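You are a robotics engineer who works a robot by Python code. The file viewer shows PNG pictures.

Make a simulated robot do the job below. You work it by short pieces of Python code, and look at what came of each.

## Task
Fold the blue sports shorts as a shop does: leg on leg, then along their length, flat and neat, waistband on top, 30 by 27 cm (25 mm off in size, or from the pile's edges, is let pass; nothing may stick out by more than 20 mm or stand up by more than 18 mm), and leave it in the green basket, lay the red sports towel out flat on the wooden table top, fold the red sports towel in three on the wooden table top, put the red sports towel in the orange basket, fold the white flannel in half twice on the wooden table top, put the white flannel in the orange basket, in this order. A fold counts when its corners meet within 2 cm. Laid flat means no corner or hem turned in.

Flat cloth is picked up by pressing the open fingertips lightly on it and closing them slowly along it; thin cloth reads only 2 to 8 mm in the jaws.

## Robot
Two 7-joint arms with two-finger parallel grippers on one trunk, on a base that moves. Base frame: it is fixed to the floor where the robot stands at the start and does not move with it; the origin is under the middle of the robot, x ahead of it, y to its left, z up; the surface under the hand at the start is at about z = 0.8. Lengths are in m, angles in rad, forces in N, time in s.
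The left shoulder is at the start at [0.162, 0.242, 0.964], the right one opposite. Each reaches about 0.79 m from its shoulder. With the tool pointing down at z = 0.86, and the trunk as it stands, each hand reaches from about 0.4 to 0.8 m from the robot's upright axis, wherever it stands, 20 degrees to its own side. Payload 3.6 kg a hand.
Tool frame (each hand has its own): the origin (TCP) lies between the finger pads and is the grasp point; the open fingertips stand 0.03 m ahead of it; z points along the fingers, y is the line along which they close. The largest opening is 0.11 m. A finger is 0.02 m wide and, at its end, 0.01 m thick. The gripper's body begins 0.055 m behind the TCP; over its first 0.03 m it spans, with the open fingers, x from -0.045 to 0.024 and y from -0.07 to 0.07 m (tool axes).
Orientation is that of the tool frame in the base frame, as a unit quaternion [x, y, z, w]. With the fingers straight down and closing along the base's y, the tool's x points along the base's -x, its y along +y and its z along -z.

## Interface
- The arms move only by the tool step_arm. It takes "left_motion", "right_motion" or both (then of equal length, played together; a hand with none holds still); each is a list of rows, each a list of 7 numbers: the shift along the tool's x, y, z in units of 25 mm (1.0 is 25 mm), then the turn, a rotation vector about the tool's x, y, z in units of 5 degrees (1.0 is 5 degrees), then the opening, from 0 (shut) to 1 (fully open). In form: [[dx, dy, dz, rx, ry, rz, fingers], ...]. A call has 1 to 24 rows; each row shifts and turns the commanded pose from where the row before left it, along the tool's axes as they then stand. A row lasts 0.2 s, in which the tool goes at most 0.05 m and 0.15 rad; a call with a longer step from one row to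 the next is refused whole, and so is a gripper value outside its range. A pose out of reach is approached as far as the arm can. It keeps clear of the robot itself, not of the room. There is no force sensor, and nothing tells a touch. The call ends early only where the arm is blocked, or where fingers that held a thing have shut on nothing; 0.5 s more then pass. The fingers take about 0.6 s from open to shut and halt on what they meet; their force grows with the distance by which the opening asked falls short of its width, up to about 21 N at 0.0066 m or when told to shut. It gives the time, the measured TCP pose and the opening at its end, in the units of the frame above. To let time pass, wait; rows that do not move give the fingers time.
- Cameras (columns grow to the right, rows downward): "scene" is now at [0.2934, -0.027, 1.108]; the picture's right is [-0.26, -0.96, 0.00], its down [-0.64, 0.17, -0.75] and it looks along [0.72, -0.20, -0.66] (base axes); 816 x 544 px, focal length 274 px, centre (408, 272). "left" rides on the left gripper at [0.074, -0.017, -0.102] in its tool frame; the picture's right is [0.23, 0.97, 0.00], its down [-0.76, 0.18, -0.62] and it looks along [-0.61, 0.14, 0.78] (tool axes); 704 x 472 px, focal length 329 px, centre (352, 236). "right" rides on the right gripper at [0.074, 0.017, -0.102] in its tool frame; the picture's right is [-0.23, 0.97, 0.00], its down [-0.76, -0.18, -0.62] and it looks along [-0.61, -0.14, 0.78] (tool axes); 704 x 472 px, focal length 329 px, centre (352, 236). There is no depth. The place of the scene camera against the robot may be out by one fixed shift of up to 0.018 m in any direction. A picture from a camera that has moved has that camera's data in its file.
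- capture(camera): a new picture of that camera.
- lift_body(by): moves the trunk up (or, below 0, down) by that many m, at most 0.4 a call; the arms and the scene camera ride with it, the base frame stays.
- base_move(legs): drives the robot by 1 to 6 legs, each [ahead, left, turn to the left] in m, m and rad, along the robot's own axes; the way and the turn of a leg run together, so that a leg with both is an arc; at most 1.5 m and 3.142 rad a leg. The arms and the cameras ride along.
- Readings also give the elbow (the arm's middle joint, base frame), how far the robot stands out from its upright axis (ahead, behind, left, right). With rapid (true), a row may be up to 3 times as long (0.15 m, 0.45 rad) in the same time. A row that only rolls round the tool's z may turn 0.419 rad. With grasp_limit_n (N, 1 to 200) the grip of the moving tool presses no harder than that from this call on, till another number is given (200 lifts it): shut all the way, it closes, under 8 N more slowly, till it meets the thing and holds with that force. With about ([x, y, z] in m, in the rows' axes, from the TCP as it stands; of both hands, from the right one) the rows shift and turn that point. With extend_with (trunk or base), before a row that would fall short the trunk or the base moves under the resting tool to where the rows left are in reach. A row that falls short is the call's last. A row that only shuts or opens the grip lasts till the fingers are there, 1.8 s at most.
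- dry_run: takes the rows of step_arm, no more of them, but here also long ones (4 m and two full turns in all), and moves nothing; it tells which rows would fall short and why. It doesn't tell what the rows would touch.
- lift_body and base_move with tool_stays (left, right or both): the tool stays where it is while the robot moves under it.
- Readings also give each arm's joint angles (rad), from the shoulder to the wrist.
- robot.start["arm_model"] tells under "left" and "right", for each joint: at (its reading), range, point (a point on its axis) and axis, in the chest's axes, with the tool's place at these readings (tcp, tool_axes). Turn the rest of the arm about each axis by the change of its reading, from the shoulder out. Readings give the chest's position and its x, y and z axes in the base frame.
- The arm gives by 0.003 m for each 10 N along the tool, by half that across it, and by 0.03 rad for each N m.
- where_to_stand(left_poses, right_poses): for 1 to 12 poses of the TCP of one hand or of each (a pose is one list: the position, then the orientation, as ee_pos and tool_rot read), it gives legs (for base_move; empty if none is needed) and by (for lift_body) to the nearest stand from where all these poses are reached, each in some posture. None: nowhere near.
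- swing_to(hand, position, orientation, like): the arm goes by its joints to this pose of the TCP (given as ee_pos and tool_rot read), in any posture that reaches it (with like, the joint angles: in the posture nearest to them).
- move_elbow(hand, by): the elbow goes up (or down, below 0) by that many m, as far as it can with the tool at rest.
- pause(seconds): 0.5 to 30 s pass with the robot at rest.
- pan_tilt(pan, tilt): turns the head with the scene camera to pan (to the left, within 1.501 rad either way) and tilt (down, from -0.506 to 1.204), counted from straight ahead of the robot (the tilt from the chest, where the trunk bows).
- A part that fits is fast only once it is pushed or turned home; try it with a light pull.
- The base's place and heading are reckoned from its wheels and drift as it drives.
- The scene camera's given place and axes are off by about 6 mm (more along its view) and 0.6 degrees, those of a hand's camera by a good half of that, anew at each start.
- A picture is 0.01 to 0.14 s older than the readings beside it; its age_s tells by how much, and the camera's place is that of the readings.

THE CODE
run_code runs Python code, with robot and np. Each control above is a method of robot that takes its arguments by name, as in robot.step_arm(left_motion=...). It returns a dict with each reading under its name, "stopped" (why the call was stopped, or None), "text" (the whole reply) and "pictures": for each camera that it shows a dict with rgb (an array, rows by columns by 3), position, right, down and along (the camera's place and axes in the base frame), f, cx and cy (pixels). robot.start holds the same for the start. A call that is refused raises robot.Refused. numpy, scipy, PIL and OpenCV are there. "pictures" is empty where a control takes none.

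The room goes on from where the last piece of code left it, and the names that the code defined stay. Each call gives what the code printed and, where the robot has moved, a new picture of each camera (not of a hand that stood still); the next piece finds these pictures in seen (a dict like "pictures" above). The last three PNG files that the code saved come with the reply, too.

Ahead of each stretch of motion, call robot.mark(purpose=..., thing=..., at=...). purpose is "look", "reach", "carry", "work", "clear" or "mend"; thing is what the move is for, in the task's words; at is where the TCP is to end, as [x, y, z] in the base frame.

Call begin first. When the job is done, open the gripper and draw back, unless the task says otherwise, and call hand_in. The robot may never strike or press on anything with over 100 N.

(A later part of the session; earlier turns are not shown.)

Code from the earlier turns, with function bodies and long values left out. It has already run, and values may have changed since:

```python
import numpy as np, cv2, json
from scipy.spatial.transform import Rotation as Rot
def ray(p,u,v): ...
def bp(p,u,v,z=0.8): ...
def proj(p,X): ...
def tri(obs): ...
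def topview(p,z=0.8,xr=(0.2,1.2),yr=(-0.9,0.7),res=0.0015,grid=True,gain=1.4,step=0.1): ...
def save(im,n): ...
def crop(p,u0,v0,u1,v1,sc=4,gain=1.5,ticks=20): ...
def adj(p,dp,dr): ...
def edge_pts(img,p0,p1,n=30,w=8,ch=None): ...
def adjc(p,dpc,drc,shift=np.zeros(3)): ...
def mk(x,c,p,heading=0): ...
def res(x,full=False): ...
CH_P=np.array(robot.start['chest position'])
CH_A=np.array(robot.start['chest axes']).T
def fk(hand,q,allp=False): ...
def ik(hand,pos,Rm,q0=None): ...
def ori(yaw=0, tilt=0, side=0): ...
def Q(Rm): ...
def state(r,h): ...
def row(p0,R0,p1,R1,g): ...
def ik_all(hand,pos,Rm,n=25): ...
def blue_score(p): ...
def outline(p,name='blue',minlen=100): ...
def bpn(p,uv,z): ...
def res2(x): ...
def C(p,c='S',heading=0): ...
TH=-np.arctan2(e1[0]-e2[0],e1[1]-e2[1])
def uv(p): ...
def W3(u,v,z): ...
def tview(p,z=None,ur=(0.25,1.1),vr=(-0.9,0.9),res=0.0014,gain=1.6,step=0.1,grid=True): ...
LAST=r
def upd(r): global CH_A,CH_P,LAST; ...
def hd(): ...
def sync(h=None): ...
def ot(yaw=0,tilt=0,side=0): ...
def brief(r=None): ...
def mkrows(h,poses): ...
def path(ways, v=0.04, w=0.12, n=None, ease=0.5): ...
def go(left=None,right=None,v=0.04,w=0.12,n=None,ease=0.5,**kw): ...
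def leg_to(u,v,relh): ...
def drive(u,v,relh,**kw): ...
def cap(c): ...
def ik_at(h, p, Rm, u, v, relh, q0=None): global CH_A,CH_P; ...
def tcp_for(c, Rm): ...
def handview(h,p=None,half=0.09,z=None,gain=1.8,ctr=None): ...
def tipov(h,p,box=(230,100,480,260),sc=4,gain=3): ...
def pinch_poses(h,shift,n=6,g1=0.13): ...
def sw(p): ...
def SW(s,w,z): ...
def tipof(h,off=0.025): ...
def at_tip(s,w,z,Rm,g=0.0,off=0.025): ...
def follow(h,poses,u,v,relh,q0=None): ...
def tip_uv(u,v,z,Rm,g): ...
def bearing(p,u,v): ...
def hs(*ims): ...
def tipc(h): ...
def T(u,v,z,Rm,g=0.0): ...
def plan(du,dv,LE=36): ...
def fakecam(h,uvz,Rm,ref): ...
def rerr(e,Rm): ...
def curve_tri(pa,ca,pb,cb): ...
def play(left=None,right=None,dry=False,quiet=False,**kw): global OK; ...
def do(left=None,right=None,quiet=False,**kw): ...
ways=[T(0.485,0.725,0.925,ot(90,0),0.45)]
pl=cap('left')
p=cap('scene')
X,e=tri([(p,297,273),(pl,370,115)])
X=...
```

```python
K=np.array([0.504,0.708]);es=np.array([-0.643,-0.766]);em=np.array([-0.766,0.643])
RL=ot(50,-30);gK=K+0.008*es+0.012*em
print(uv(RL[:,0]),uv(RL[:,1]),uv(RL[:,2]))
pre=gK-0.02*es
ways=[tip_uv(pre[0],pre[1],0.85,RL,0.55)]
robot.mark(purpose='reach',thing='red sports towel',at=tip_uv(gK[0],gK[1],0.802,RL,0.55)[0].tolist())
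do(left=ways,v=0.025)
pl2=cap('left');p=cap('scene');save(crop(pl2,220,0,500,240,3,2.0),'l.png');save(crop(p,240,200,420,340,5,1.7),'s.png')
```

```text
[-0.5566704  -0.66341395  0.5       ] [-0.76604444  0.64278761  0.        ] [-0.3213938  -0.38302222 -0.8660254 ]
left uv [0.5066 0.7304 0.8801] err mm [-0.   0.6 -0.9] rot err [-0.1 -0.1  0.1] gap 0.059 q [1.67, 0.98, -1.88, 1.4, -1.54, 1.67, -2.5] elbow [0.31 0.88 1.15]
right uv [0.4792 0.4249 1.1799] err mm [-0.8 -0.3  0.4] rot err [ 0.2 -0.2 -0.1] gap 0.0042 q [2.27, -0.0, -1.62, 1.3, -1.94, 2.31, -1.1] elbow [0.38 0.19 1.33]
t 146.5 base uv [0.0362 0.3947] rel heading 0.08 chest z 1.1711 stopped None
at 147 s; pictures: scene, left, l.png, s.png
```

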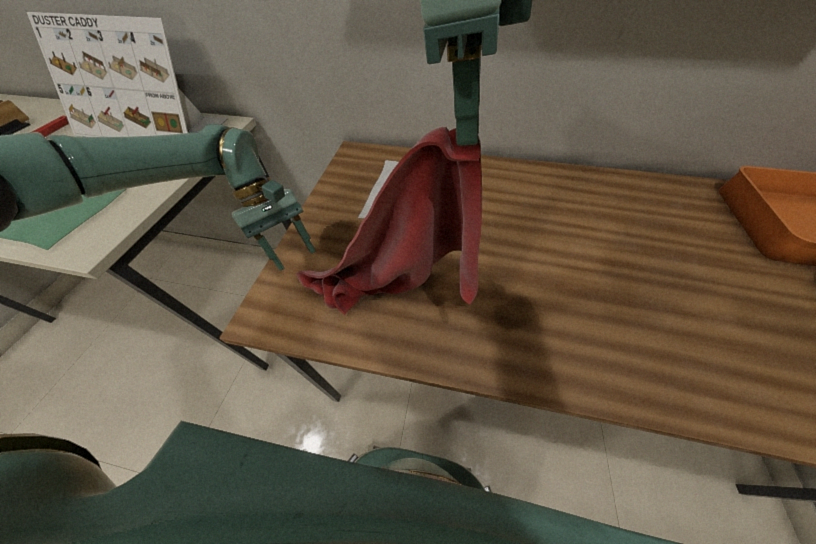

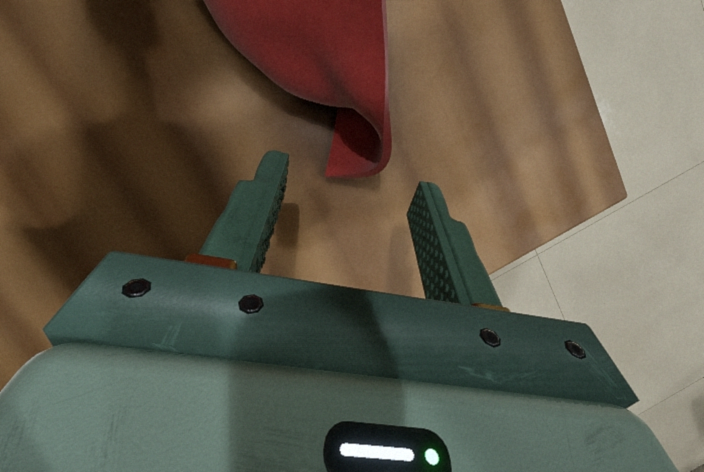

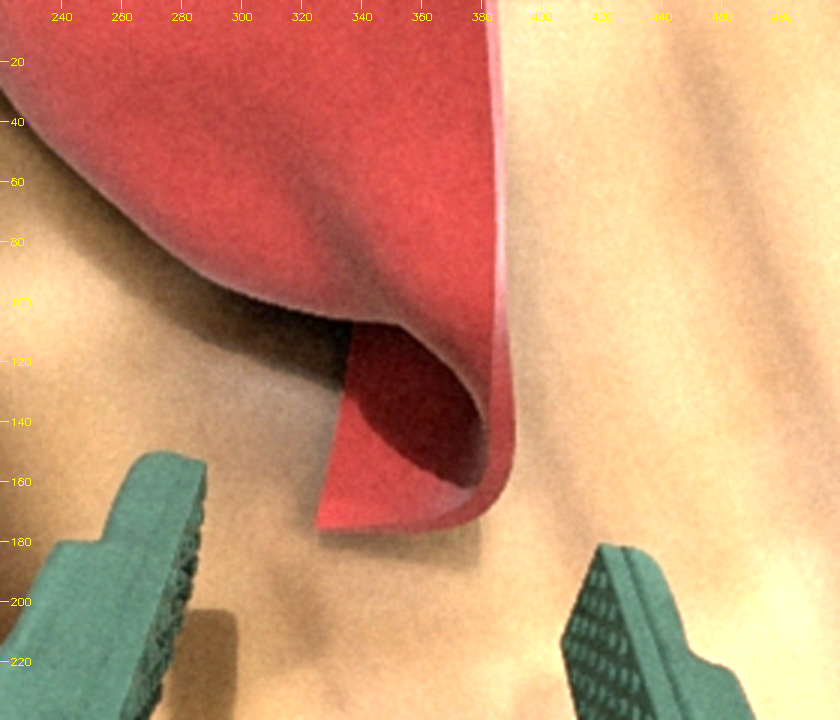

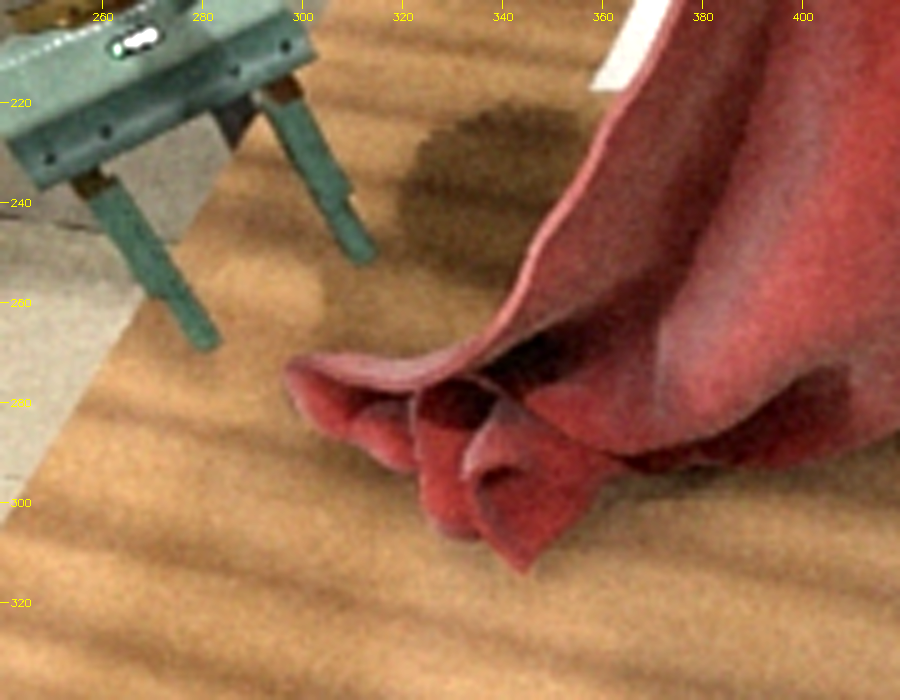

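```python
X,e=tri([(pl,330,79.5),(pl2,325,175)]);print('corner',uv(X).round(4),e)
def sm(X):
    a=uv(X);return np.array([(a[:2]-K)@es,(a[:2]-K)@em,a[2]]).round(3)
hem1=np.array([(330,79.5),(345,95),(358,108),(368,113),(378,109),(392,90),(410,68),(440,35),(470,0)],float)
from scipy.interpolate import interp1d
dense=interp1d(np.arange(len(hem1)),hem1,axis=0)(np.linspace(0,len(hem1)-1,400))
for a,b in [(340,176),(355,176),(370,173),(379,165),(382,150),(383,130),(385,100),(385,60)]:
    best=[]
    for z in np.arange(0.795,0.87,0.001):
        X=bp(pl2,a,b,z);d=np.linalg.norm(dense-proj(pl,X),axis=1).min();best.append((d,z))
    ds=np.array(best);loc=[i for i in range(1,len(ds)-1) if ds[i,0]<ds[i-1,0] and ds[i,0]<=ds[i+1,0] and ds[i,0]<3]
    print((a,b),[(sm(bp(pl2,a,b,ds[i,1])),proj(p,bp(pl2,a,b,ds[i,1])).round(0)) for i in loc])
print('short edge',sm(bp(pl2,325,175,0.803)),sm(bp(pl2,337,108,0.803)))
print('ridge',[sm(bp(pl2,a,b,0.82)) for a,b in((378,130),(352,107),(320,104),(285,90))])
```

```text
corner [0.5037 0.7062 0.8189] [array([0.7, 0.3]), array([-0.9,  0.3])]
(340, 176) [(array([0.003, 0.008, 0.82 ]), array([309., 269.]))]
(355, 176) [(array([0.005, 0.016, 0.822]), array([305., 271.]))]
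(370, 173) [(array([0.007, 0.022, 0.83 ]), array([302., 271.]))]
(379, 165) [(array([0.011, 0.024, 0.84 ]), array([300., 270.]))]
(382, 150) [(array([0.016, 0.021, 0.859]), array([300., 265.]))]
(383, 130) []
(385, 100) [(array([0.05 , 0.025, 0.812]), array([313., 290.])), (array([0.049, 0.024, 0.814]), array([312., 289.])), (array([0.04 , 0.019, 0.847]), array([308., 276.])), (array([0.038, 0.018, 0.853]), array([307., 273.]))]
(385, 60) [(array([0.062, 0.017, 0.833]), array([316., 286.])), (array([0.061, 0.017, 0.837]), array([315., 285.])), (array([0.059, 0.016, 0.841]), array([314., 283.])), (array([0.058, 0.016, 0.845]), array([314., 281.])), (array([0.056, 0.015, 0.849]), array([313., 279.]))]
short edge [ 0.002 -0.     0.803] [ 0.041 -0.001  0.803]
ridge [array([0.031, 0.023, 0.82 ]), array([0.04 , 0.007, 0.82 ]), array([ 0.038, -0.01 ,  0.82 ]), array([ 0.04 , -0.029,  0.82 ])]
at 147 s; pictures: none, as the robot has not moved
```

```python
gK=K+0.010*es+0.011*em;gK2=K+0.010*es+0.008*em
do(left=[tip_uv(gK[0],gK[1],0.803,RL,0.5)],v=0.018)
pl3=cap('left');save(crop(pl3,220,0,500,240,3,2.0),'l.png')
```

```text
left uv [0.4933 0.7128 0.8339] err mm [ 0.1  0.5 -0.1] rot err [-0.1 -0.1  0.1] gap 0.0562 q [1.58, 0.96, -1.91, 1.42, -1.5, 1.52, -2.44] elbow [0.31 0.88 1.13]
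right uv [0.4791 0.4247 1.1801] err mm [-0.9 -0.5  0.6] rot err [ 0.2 -0.2 -0.1] gap 0.0042 q [2.27, -0.0, -1.62, 1.3, -1.94, 2.31, -1.1] elbow [0.38 0.19 1.33]
t 147.7 base uv [0.0362 0.3947] rel heading 0.08 chest z 1.1708 stopped None
at 148 s; pictures: scene, left, l.png
```

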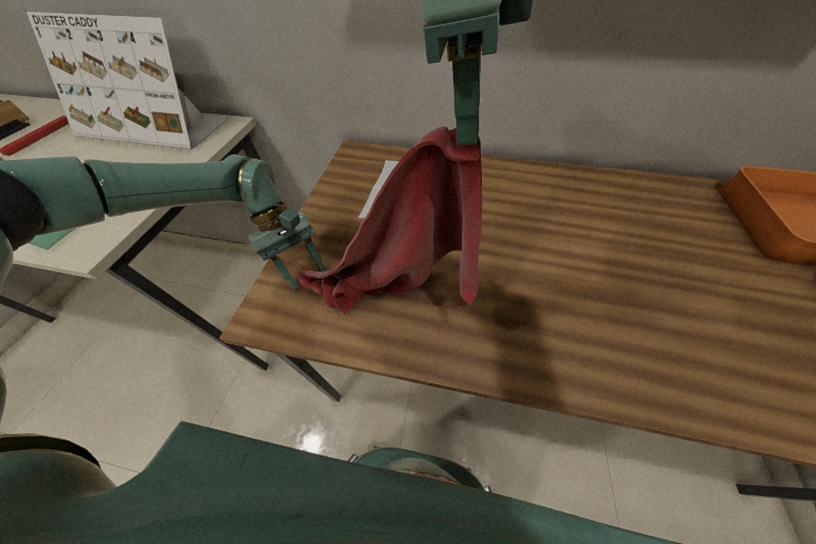

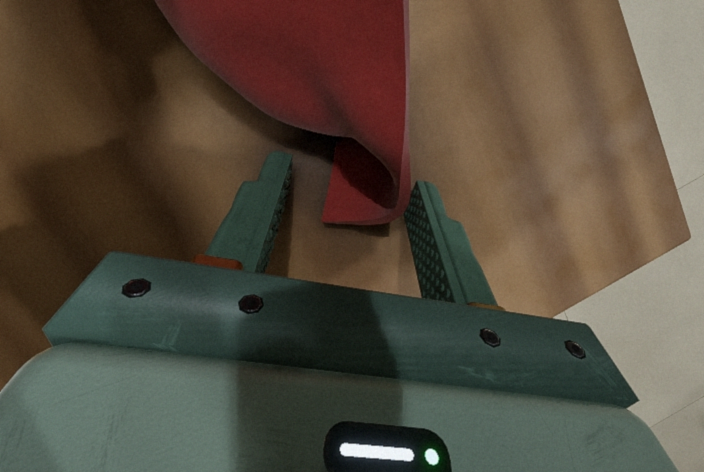

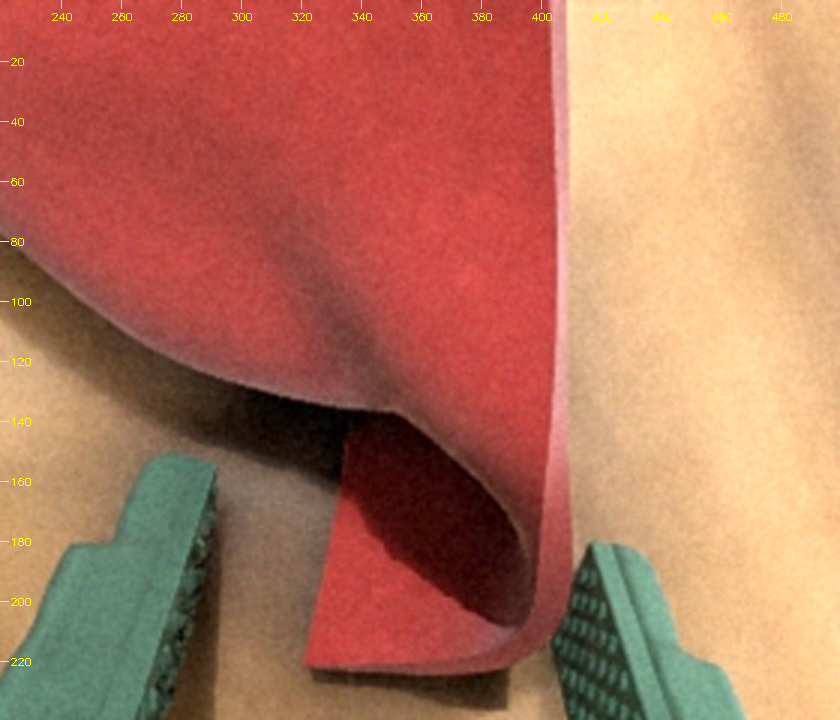

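```python
sh=W3(*(0.002*em),0)
play(left=pinch_poses('left',sh,n=6))
pl3=cap('left');save(crop(pl3,220,0,500,240,3,2.0),'l.png')
```

```text
left uv [0.4916 0.714  0.8341] err mm [-0.1  0.5  0.1] rot err [ 0.3 -0.   0.1] gap 0.0124 q [1.59, 0.96, -1.91, 1.42, -1.5, 1.52, -2.43] elbow [0.31 0.88 1.13]
right uv [0.4792 0.4247 1.18  ] err mm [-0.8 -0.6  0.5] rot err [ 0.2 -0.2 -0.1] gap 0.0042 q [2.27, -0.0, -1.62, 1.3, -1.94, 2.31, -1.1] elbow [0.38 0.19 1.33]
t 151.0 base uv [0.0362 0.3947] rel heading 0.08 chest z 1.1708 stopped None
at 151 s; pictures: scene, left, l.png
```

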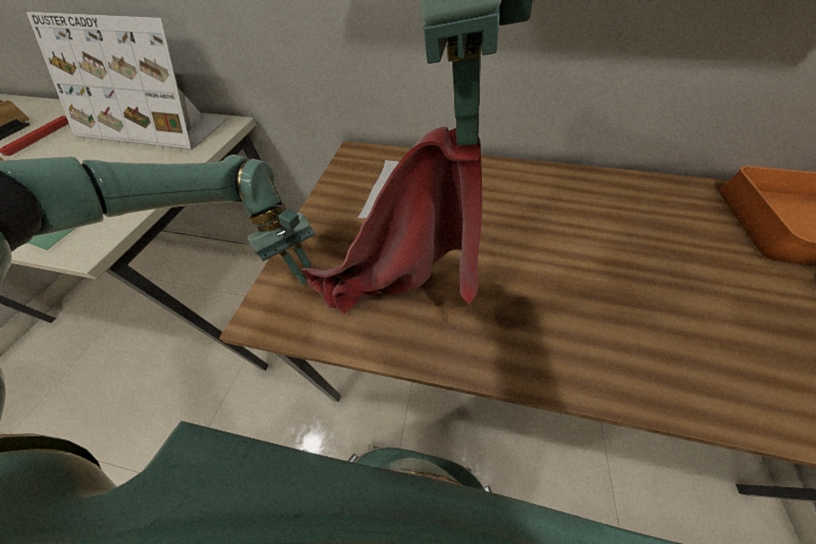

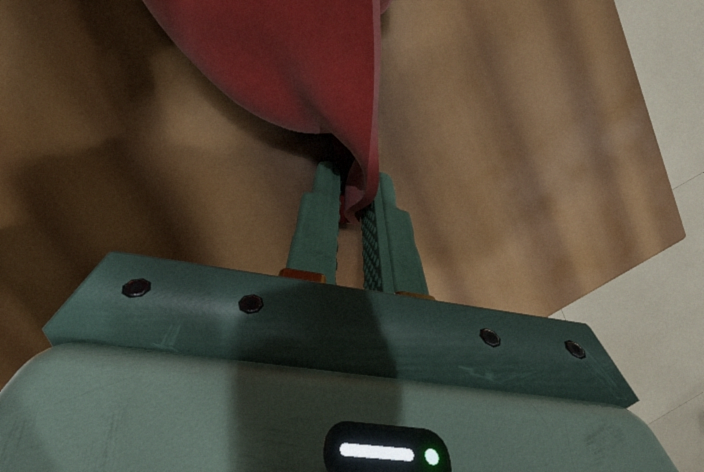

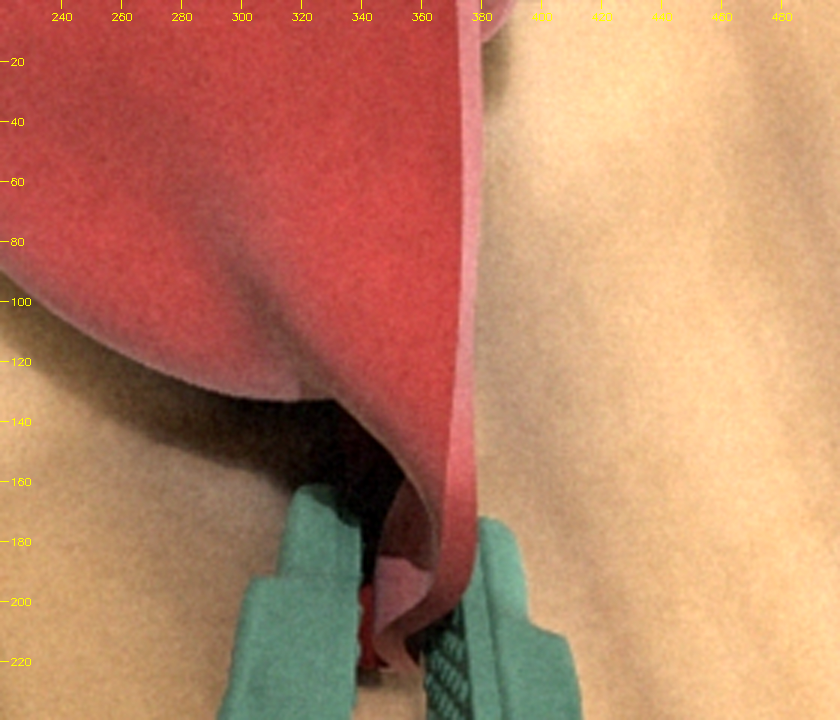

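```python
ways=[T(0.485,0.715,0.86,ot(55,-25),0),T(0.48,0.75,0.98,ot(75,-5),0)]
robot.mark(purpose='carry',thing='red sports towel',at=ways[-1][0].tolist())
do(left=ways,v=0.03)
pl3=cap('left');save(crop(pl3,220,0,500,240,3,2.0),'l.png');p=cap('scene');save(crop(p,200,80,520,340,3,1.6),'s.png')
```

```text
left uv [0.4801 0.7528 1.0092] err mm [-0.5  0.3 -0.7] rot err [-0.1  0.   0.3] gap 0.005 q [2.07, 1.23, -1.88, 1.92, -1.96, 1.83, -1.74] elbow [0.24 0.92 1.2 ]
right uv [0.4791 0.4245 1.1796] err mm [-0.9 -0.7  0.1] rot err [ 0.2 -0.2 -0.1] gap 0.0042 q [2.25, -0.0, -1.6, 1.3, -1.97, 2.34, -1.11] elbow [0.39 0.19 1.32]
t 152.9 base uv [0.0361 0.3947] rel heading 0.08 chest z 1.171 stopped None
at 153 s; pictures: scene, left, l.png, s.png
```

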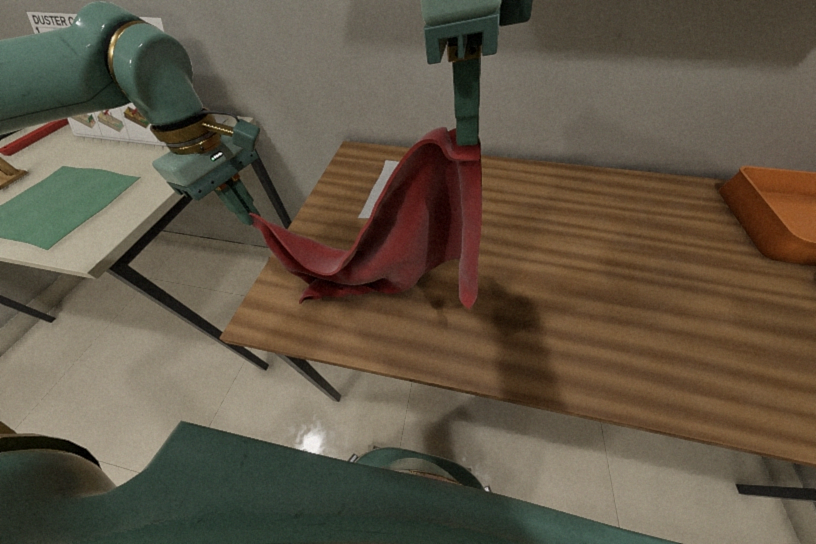

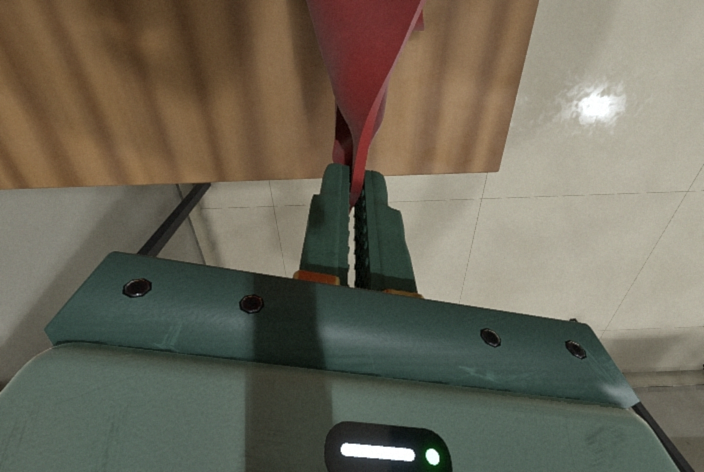

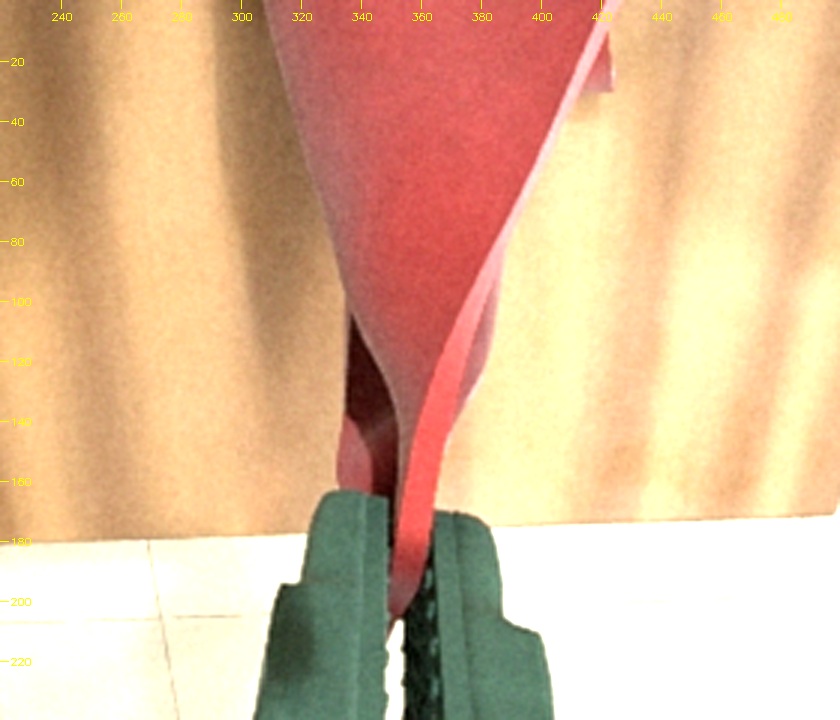

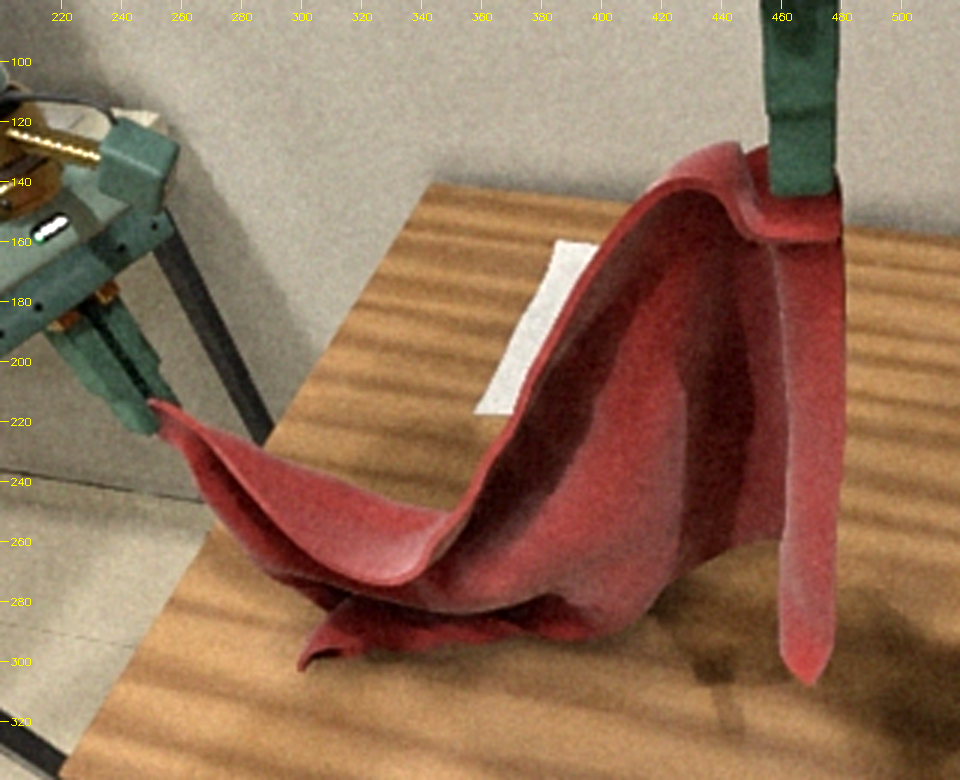

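```python
wl=[T(0.50,0.66,1.15,ot(90,0),0)]
wr=[T(0.50,0.24,1.15,ot(-90,0),0)]
robot.mark(purpose='work',thing='red sports towel',at=wl[-1][0].tolist())
do(left=wl,right=wr,v=0.03)
p=cap('scene');save(crop(p,180,60,680,360,2,1.6),'s.png')
```

```text
left uv [0.5    0.66   1.1793] err mm [-0.   0.  -0.7] rot err [ 0.1  0.3 -0.1] gap 0.005 q [2.38, 0.85, -1.79, 1.72, -1.9, 2.22, -1.5] elbow [0.3  0.86 1.3 ]
right uv [0.4996 0.2388 1.1802] err mm [-0.4 -1.2  0.2] rot err [ 0.2 -0.   0. ] gap 0.0042 q [2.22, 0.62, -1.57, 1.69, -1.95, 2.26, -1.26] elbow [ 0.36 -0.    1.29]
t 155.8 base uv [0.0362 0.3947] rel heading 0.08 chest z 1.1707 stopped None
at 156 s; pictures: scene, right, left, s.png
```

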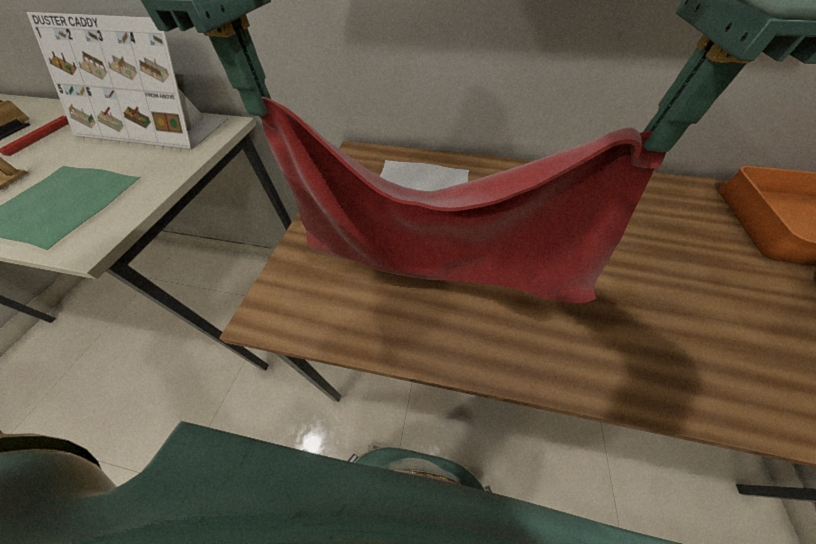

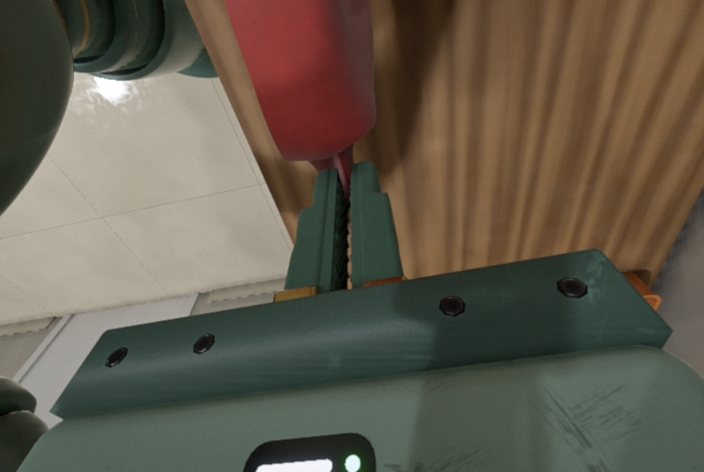

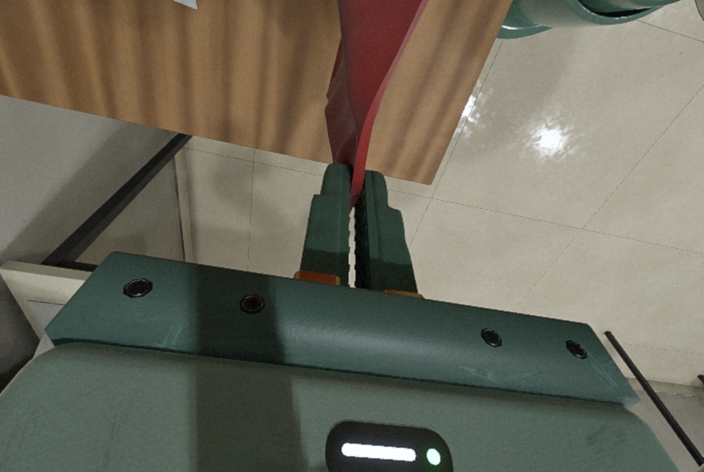

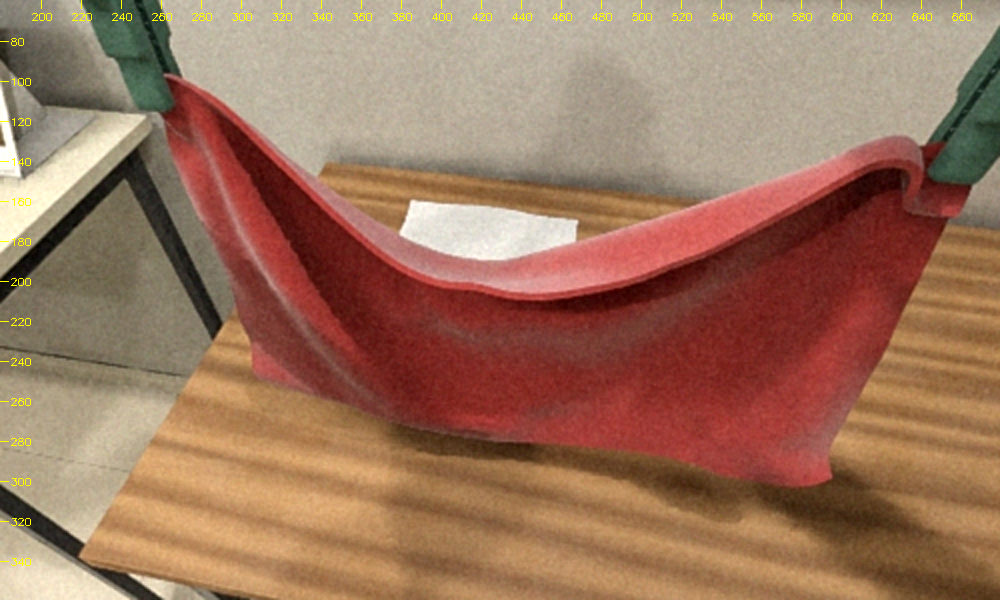

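```python
def onu(p,a,b,u0):
    o,d=ray(p,a,b);o=uv(o);d=uv(d);t=(u0-o[0])/d[0];return o+t*d
top=[(263,98),(280,108),(300,127),(330,157),(360,183),(390,199),(420,204),(450,209),(480,205),(520,191),(560,171),(600,150),(625,143),(633,150),(632,164),(660,167)]
for du in (0.0,0.02,0.04):
    us=[0.5-du*np.sin(np.pi*min(1,(a-263)/400))-(0.015 if a>600 else 0) for a,b in top]
    P=np.array([onu(p,a,b,u0) for (a,b),u0 in zip(top,us)]);print(du,np.linalg.norm(np.diff(P,axis=0),axis=1).sum().round(3),P[[0,6,12,-1]].round(3).tolist())
for u0 in (0.48,0.5,0.52,0.54):
    print(u0,[onu(p,a,b,u0).round(3).tolist() for a,b in((306,246),(380,272),(450,281),(520,292),(578,302),(595,298))])
```

```text
0.0 0.537 [[0.5, 0.654, 1.163], [0.5, 0.47, 1.037], [0.485, 0.271, 1.155], [0.485, 0.227, 1.135]]
0.02 0.517 [[0.5, 0.654, 1.163], [0.481, 0.467, 1.053], [0.479, 0.274, 1.158], [0.485, 0.227, 1.135]]
0.04 0.502 [[0.5, 0.654, 1.163], [0.462, 0.464, 1.07], [0.473, 0.278, 1.161], [0.484, 0.228, 1.135]]
0.48 [[0.48, 0.674, 0.924], [0.48, 0.54, 0.878], [0.48, 0.408, 0.884], [0.48, 0.285, 0.884], [0.48, 0.187, 0.882], [0.48, 0.169, 0.901]]
0.5 [[0.5, 0.692, 0.897], [0.5, 0.548, 0.848], [0.5, 0.407, 0.855], [0.5, 0.275, 0.855], [0.5, 0.17, 0.852], [0.5, 0.151, 0.873]]
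0.52 [[0.52, 0.71, 0.87], [0.52, 0.556, 0.818], [0.52, 0.406, 0.825], [0.52, 0.265, 0.825], [0.52, 0.153, 0.822], [0.52, 0.133, 0.845]]
0.54 [[0.54, 0.728, 0.844], [0.54, 0.565, 0.788], [0.54, 0.404, 0.796], [0.54, 0.255, 0.796], [0.54, 0.137, 0.793], [0.54, 0.115, 0.816]]
at 156 s; pictures: none, as the robot has not moved
```

```python
def ol(yaw,lean=0,tilt=0):
    # lean: fingers lean to the left (+v); tilt: fingers lean away (+u); both about table axes
    return Rot.from_rotvec(W3(1,0,0)*np.radians(lean)).as_matrix()@Rot.from_rotvec(W3(0,-1,0)*np.radians(tilt)).as_matrix()@ot(yaw,0,0)
print(uv(ol(90,30)[:,2]),uv(ol(90,0,30)[:,2]))
def pts_at(h,q,u,v,relh):
    global CH_P,CH_A
    sv=(CH_P,CH_A);b=LAST['robot x, y, heading']
    Rz=Rot.from_euler('z',TH+np.radians(relh)-b[2]).as_matrix()
    CH_P=Rz@(sv[0]-np.array([b[0],b[1],0]))+W3(u,v,0);CH_A=Rz@sv[1]
    try:
        p_,R_,J=fk(h,np.array(q),True)
    finally: CH_P,CH_A=sv
    return np.array([uv(J[1]),uv(J[3]),uv(J[5]),uv(J[6]),uv(p_)])
print(pts_at('left',LAST['left_joint angles'],0.036,0.395,0).round(3))
```

```text
[ 0.         0.5       -0.8660254] [ 0.5        0.        -0.8660254]
[[0.114 0.639 1.168]
 [0.299 0.855 1.299]
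 [0.5   0.66  1.37 ]
 [0.5   0.66  1.315]
 [0.499 0.66  1.18 ]]
at 156 s; pictures: none, as the robot has not moved
```

```python
def shoulder(h,u,v,relh):
    a=np.radians(relh);s=0.242 if h=='left' else -0.242
    return np.array([u+0.078*np.cos(a)-s*np.sin(a),v+0.078*np.sin(a)+s*np.cos(a),1.169])
def wrist(tip,lean): return np.array(tip)+0.22*np.array([0,-np.sin(np.radians(lean)),np.cos(np.radians(lean))])
un,uf=0.385,0.625
for far in('right','left'):
    near='left' if far=='right' else 'right';out=[]
    for relh in range(-60,61,15):
        best=(-1,)
        for ub in np.arange(-0.05,0.201,0.025):
            for vb in np.arange(-0.6,0.6,0.02):
                def okk(v,lean):
                    for h,u_ in((far,uf),(near,un)):
                        d=np.linalg.norm(wrist((u_,v,0.805),lean)-shoulder(h,ub,vb,relh))
                        if d>0.585 or d<0.27: return False
                    return True
                a=[l for l in range(-10,46,5) if okk(-0.155,l)];b=[l for l in range(-10,51,5) if okk(0.207,-l)]
                if a and b and okk(0.03,0) and max(a)+max(b)>best[0]: best=(max(a)+max(b),max(a),max(b),round(ub,3),round(vb,2))
        print('far',far,relh,best)
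```

```text
far right -60 (-1,)
far right -45 (-1,)
far right -30 (-1,)
far right -15 (-1,)
far right 0 (5, 0, 5, np.float64(0.1), np.float64(0.12))
far right 15 (45, 0, 45, np.float64(0.2), np.float64(0.12))
far right 30 (60, 10, 50, np.float64(0.2), np.float64(0.06))
far right 45 (70, 25, 45, np.float64(0.175), np.float64(-0.02))
far right 60 (90, 45, 45, np.float64(0.2), np.float64(-0.1))
far left -60 (90, 45, 45, np.float64(0.2), np.float64(0.14))
far left -45 (75, 45, 30, np.float64(0.2), np.float64(0.08))
far left -30 (60, 20, 40, np.float64(0.2), np.float64(0.1))
far left -15 (45, 45, 0, np.float64(0.2), np.float64(-0.06))
far left 0 (15, 25, -10, np.float64(0.125), np.float64(-0.12))
far left 15 (-1,)
far left 30 (-1,)
far left 45 (-1,)
far left 60 (-1,)
at 156 s; pictures: none, as the robot has not moved
```

```python
vc=0.106
robot.mark(purpose='carry',thing='red sports towel',at=W3(0.70,vc+0.245,1.16).tolist())
drive(0.036,0.10,0)
upd(robot.pan_tilt(pan=0.0,tilt=0.95))
S=0.485
wl=[T(0.70,vc+S/2,1.135,ol(90,0,25),0)];wr=[T(0.70,vc-S/2,1.135,ol(-90,0,25),0)]
do(left=wl,right=wr,v=0.025)
p=cap('scene');save(crop(p,200,40,620,320,2,1.6),'s.png')
```

```text
left uv [0.4992 0.3646 1.1791] err mm [0. 0. 0.] rot err [0. 0. 0.] gap 0.005 q [2.38, 0.85, -1.79, 1.72, -1.9, 2.22, -1.5] elbow [0.3  0.56 1.3 ]
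right uv [ 0.4952 -0.0567  1.1803] err mm [0. 0. 0.] rot err [0. 0. 0.] gap 0.0044 q [2.22, 0.62, -1.57, 1.69, -1.95, 2.26, -1.26] elbow [ 0.35 -0.3   1.29]
t 158.7 base uv [0.0337 0.1044] rel heading -0.55 chest z 1.1706 stopped None
left uv [0.6873 0.3477 1.1622] err mm [ 0.  -0.8  0. ] rot err [-0.1  0.1  0.1] gap 0.0048 q [2.13, 0.6, -1.7, 1.25, -2.08, 1.71, -1.44] elbow [0.37 0.5  1.27]
right uv [ 0.6873 -0.1373  1.163 ] err mm [ 0.  -0.8  0.8] rot err [ 0.  -0.  -0.1] gap 0.0042 q [2.08, 0.58, -1.6, 1.23, -2.16, 1.76, -1.47] elbow [ 0.37 -0.29  1.26]
t 162.5 base uv [0.0336 0.1046] rel heading -0.55 chest z 1.1706 stopped None
at 163 s; pictures: scene, right, left, s.png
```

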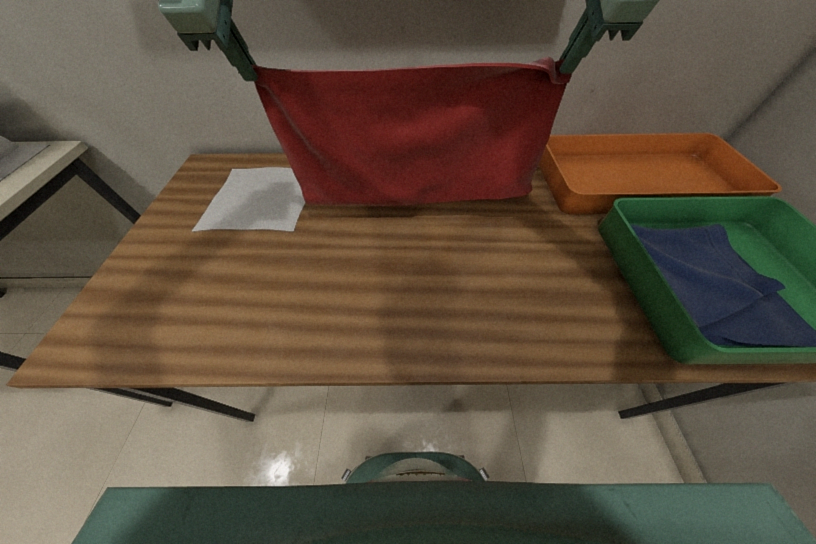

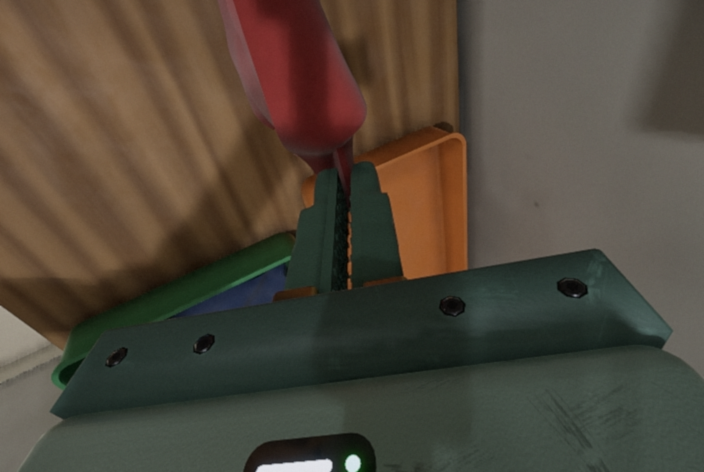

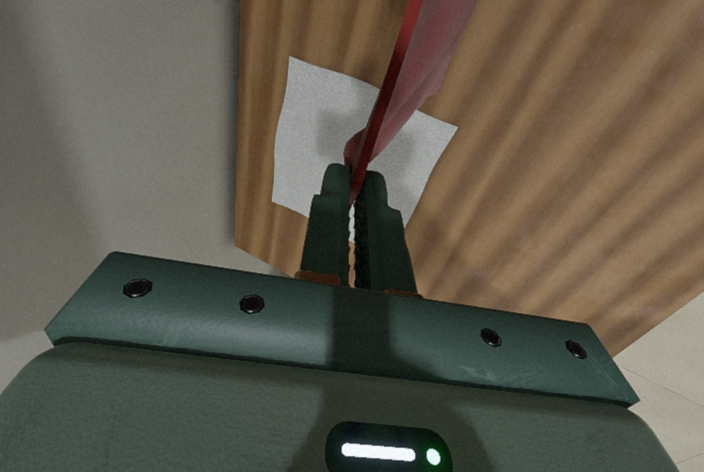

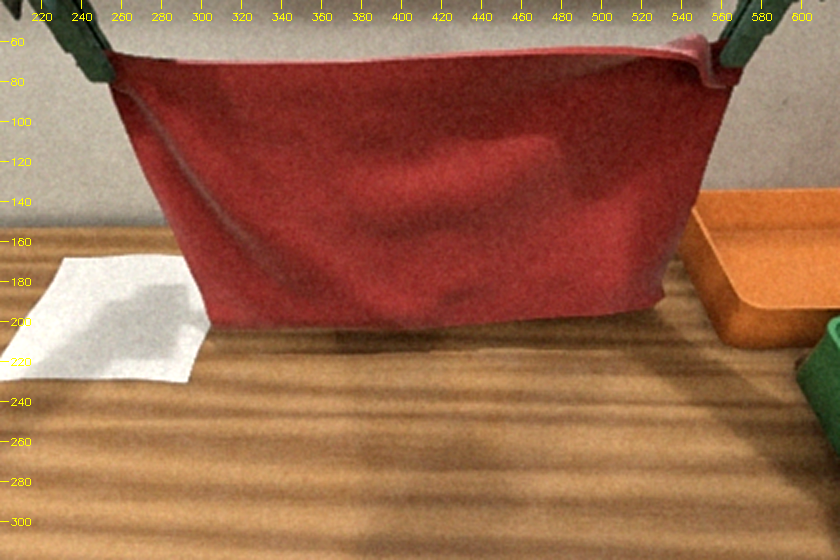

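```python
for u0 in (0.69,0.71,0.73):
    print(u0,[onu(p,a,b,u0).round(3).tolist() for a,b in((305,203),(400,203),(500,198),(531,188))])
def lay(pts,S,vc):
    return [T(u,vc+S/2,z,ol(90,0,t),0) for u,z,t in pts],[T(u,vc-S/2,z,ol(-90,0,min(t,tr)),0) for (u,z,t),tr in zip(pts,trs)]
pts=[(0.67,1.09,25),(0.56,0.975,28),(0.45,0.865,32),(0.385,0.822,35)];trs=[25,25,20,10]
wl,wr=lay(pts,0.483,vc)
go(left=wl,right=wr,v=0.022,dry=True);print(OK)
for h,w in(('left',wl),('right',wr)):
    for x in follow(h,w,0.034,0.105,-0.5): print(h,x)
```

```text
0.69 [[0.69, 0.348, 0.884], [0.69, 0.131, 0.879], [0.69, -0.096, 0.888], [0.69, -0.157, 0.914]]
0.71 [[0.71, 0.358, 0.867], [0.71, 0.132, 0.862], [0.71, -0.104, 0.871], [0.71, -0.167, 0.898]]
0.73 [[0.73, 0.368, 0.85], [0.73, 0.133, 0.845], [0.73, -0.112, 0.855], [0.73, -0.178, 0.883]]
DRY left hand would fall short: row 18, 19, 20, 21, 22, 23, 24 (row 18: joint 3, 5 at its end (1 is at the shoulder); short by 0.009 m and 0.017 rad; the last pose is in reach with the trunk moved by 0.05 m; with extend_with the robot looks for a place from which the rows are in reach)
False
left ([2.07, 0.72, -1.7, 1.5, -2.13, 1.65, -1.27], 0.0, 0.0, [0.36, 0.53, 1.25])
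left ([1.88, 1.0, -1.74, 2.13, -2.43, 1.54, -0.82], 0.0, 0.0, [0.31, 0.59, 1.19])
left ([2.17, 0.89, -2.57, 2.46, -2.86, 1.22, -0.02], 4.9, 3.0, [0.32, 0.58, 1.23])
left ([2.05, 0.93, -2.57, 2.51, -2.86, 1.24, -0.05], 24.0, 14.1, [0.31, 0.59, 1.21])
right ([2.0, 0.7, -1.59, 1.48, -2.21, 1.72, -1.31], 0.0, 0.0, [0.36, -0.32, 1.24])
right ([1.8, 0.97, -1.63, 2.07, -2.42, 1.62, -0.91], 0.0, 0.0, [0.31, -0.38, 1.18])
right ([1.56, 1.09, -1.77, 2.37, -2.69, 1.56, -0.64], 0.0, 0.0, [0.28, -0.4, 1.13])
right ([1.47, 1.1, -1.83, 2.41, -2.67, 1.56, -0.61], 0.0, 0.0, [0.27, -0.4, 1.12])
at 166 s; pictures: scene
```

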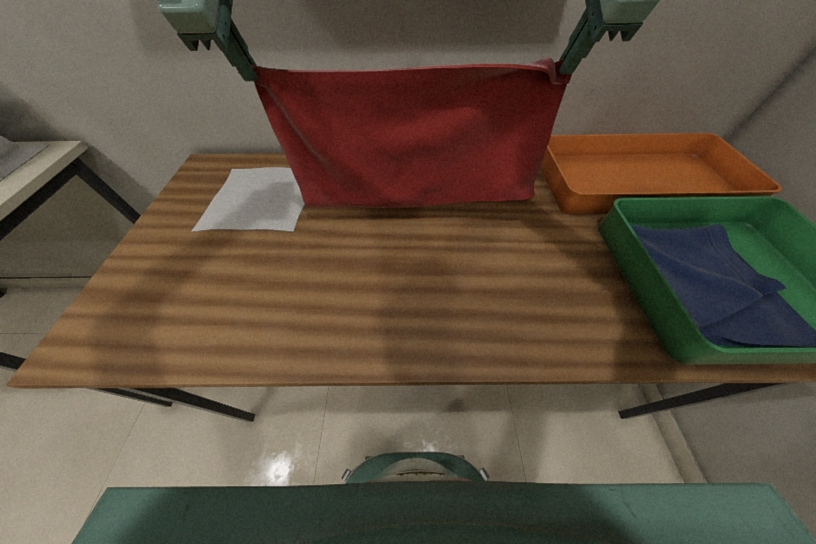

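```python
pl_=[(0.675,1.085,25,0),(0.555,0.96,25,0),(0.45,0.86,22,-3),(0.395,0.822,18,-8)]
pr_=[(0.68,1.075,25,0),(0.565,0.955,22,0),(0.465,0.86,14,0),(0.412,0.822,5,0)]
S=0.484
wl=[T(u,vc+S/2,z,ol(90,l,t),0) for u,z,t,l in pl_];wr=[T(u,vc-S/2,z,ol(-90,l,t),0) for u,z,t,l in pr_]
robot.mark(purpose='work',thing='red sports towel',at=wl[-1][0].tolist())
do(left=wl,right=wr,v=0.022)
p=cap('scene');save(tview(p,0.803,(0.28,0.80),(-0.3,0.5),res=0.0009,step=0.05),'s.png')
```

```text
left uv [0.3856 0.351  0.8507] err mm [-0.1 -1.   0.4] rot err [-0.1  0.  -0.1] gap 0.0048 q [1.47, 1.25, -1.91, 2.46, -2.76, 1.28, -0.47] elbow [0.23 0.63 1.13]
right uv [ 0.4088 -0.1362  0.8521] err mm [-0.6 -0.2  0.2] rot err [-0.1  0.1 -0.2] gap 0.0042 q [1.5, 1.04, -1.79, 2.26, -2.48, 1.56, -0.73] elbow [ 0.28 -0.39  1.12]
t 171.2 base uv [0.0336 0.1046] rel heading -0.55 chest z 1.1706 stopped None
at 171 s; pictures: scene, right, left, s.png
```

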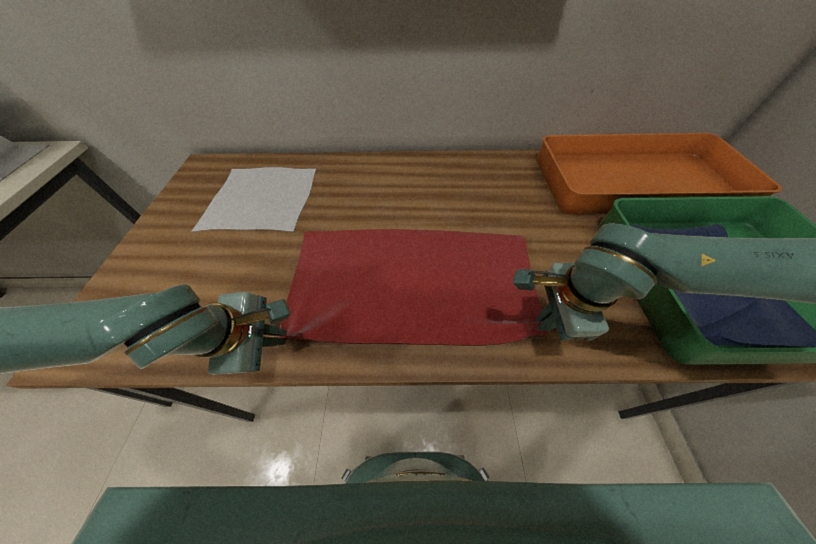

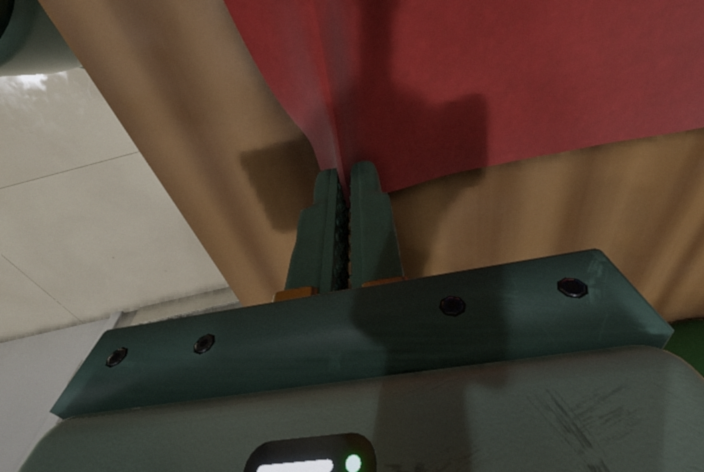

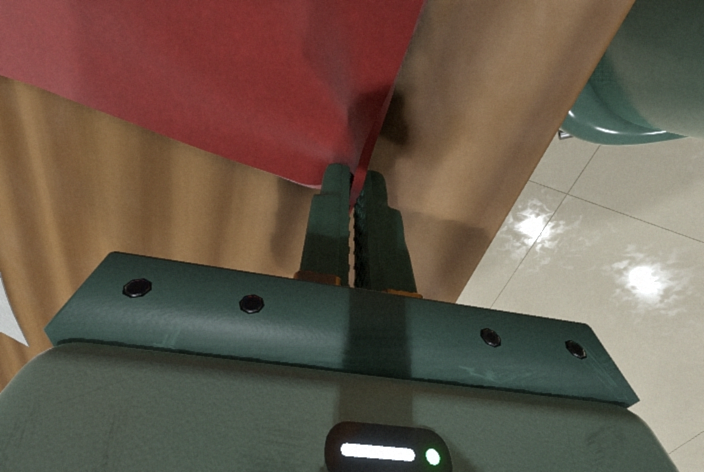

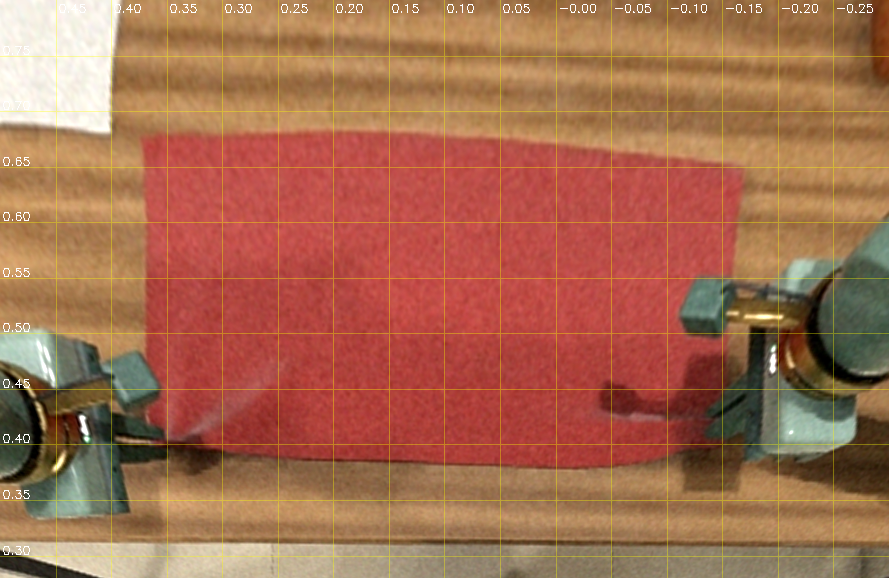

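```python
yl=vc+S/2;yr=vc-S/2
wl=[T(0.385,yl+0.002,0.810,ol(90,-4,8),0)];wr=[T(0.412,yr-0.003,0.8025,ol(-90,0,0),0)]
robot.mark(purpose='work',thing='red sports towel',at=wl[-1][0].tolist())
do(left=wl,right=wr,v=0.012)
save(hs(crop(cap('left'),230,60,480,260,2,2),crop(cap('right'),230,60,480,260,2,2)),'h.png')
```

```text
left uv [0.3806 0.3515 0.8405] err mm [-0.3 -0.6  0.9] rot err [ 0. -0.  0.] gap 0.0044 q [1.55, 1.15, -1.96, 2.38, -2.56, 1.37, -0.58] elbow [0.26 0.62 1.13]
right uv [ 0.4113 -0.1383  0.8352] err mm [-0.7  0.7  2.7] rot err [ 0.  -0.3 -0.2] gap 0.0042 q [1.48, 1.01, -1.79, 2.17, -2.39, 1.54, -0.8] elbow [ 0.29 -0.39  1.11]
t 172.0 base uv [0.0336 0.1046] rel heading -0.43 chest z 1.1709 stopped None
at 172 s; pictures: scene, right, left, h.png
```

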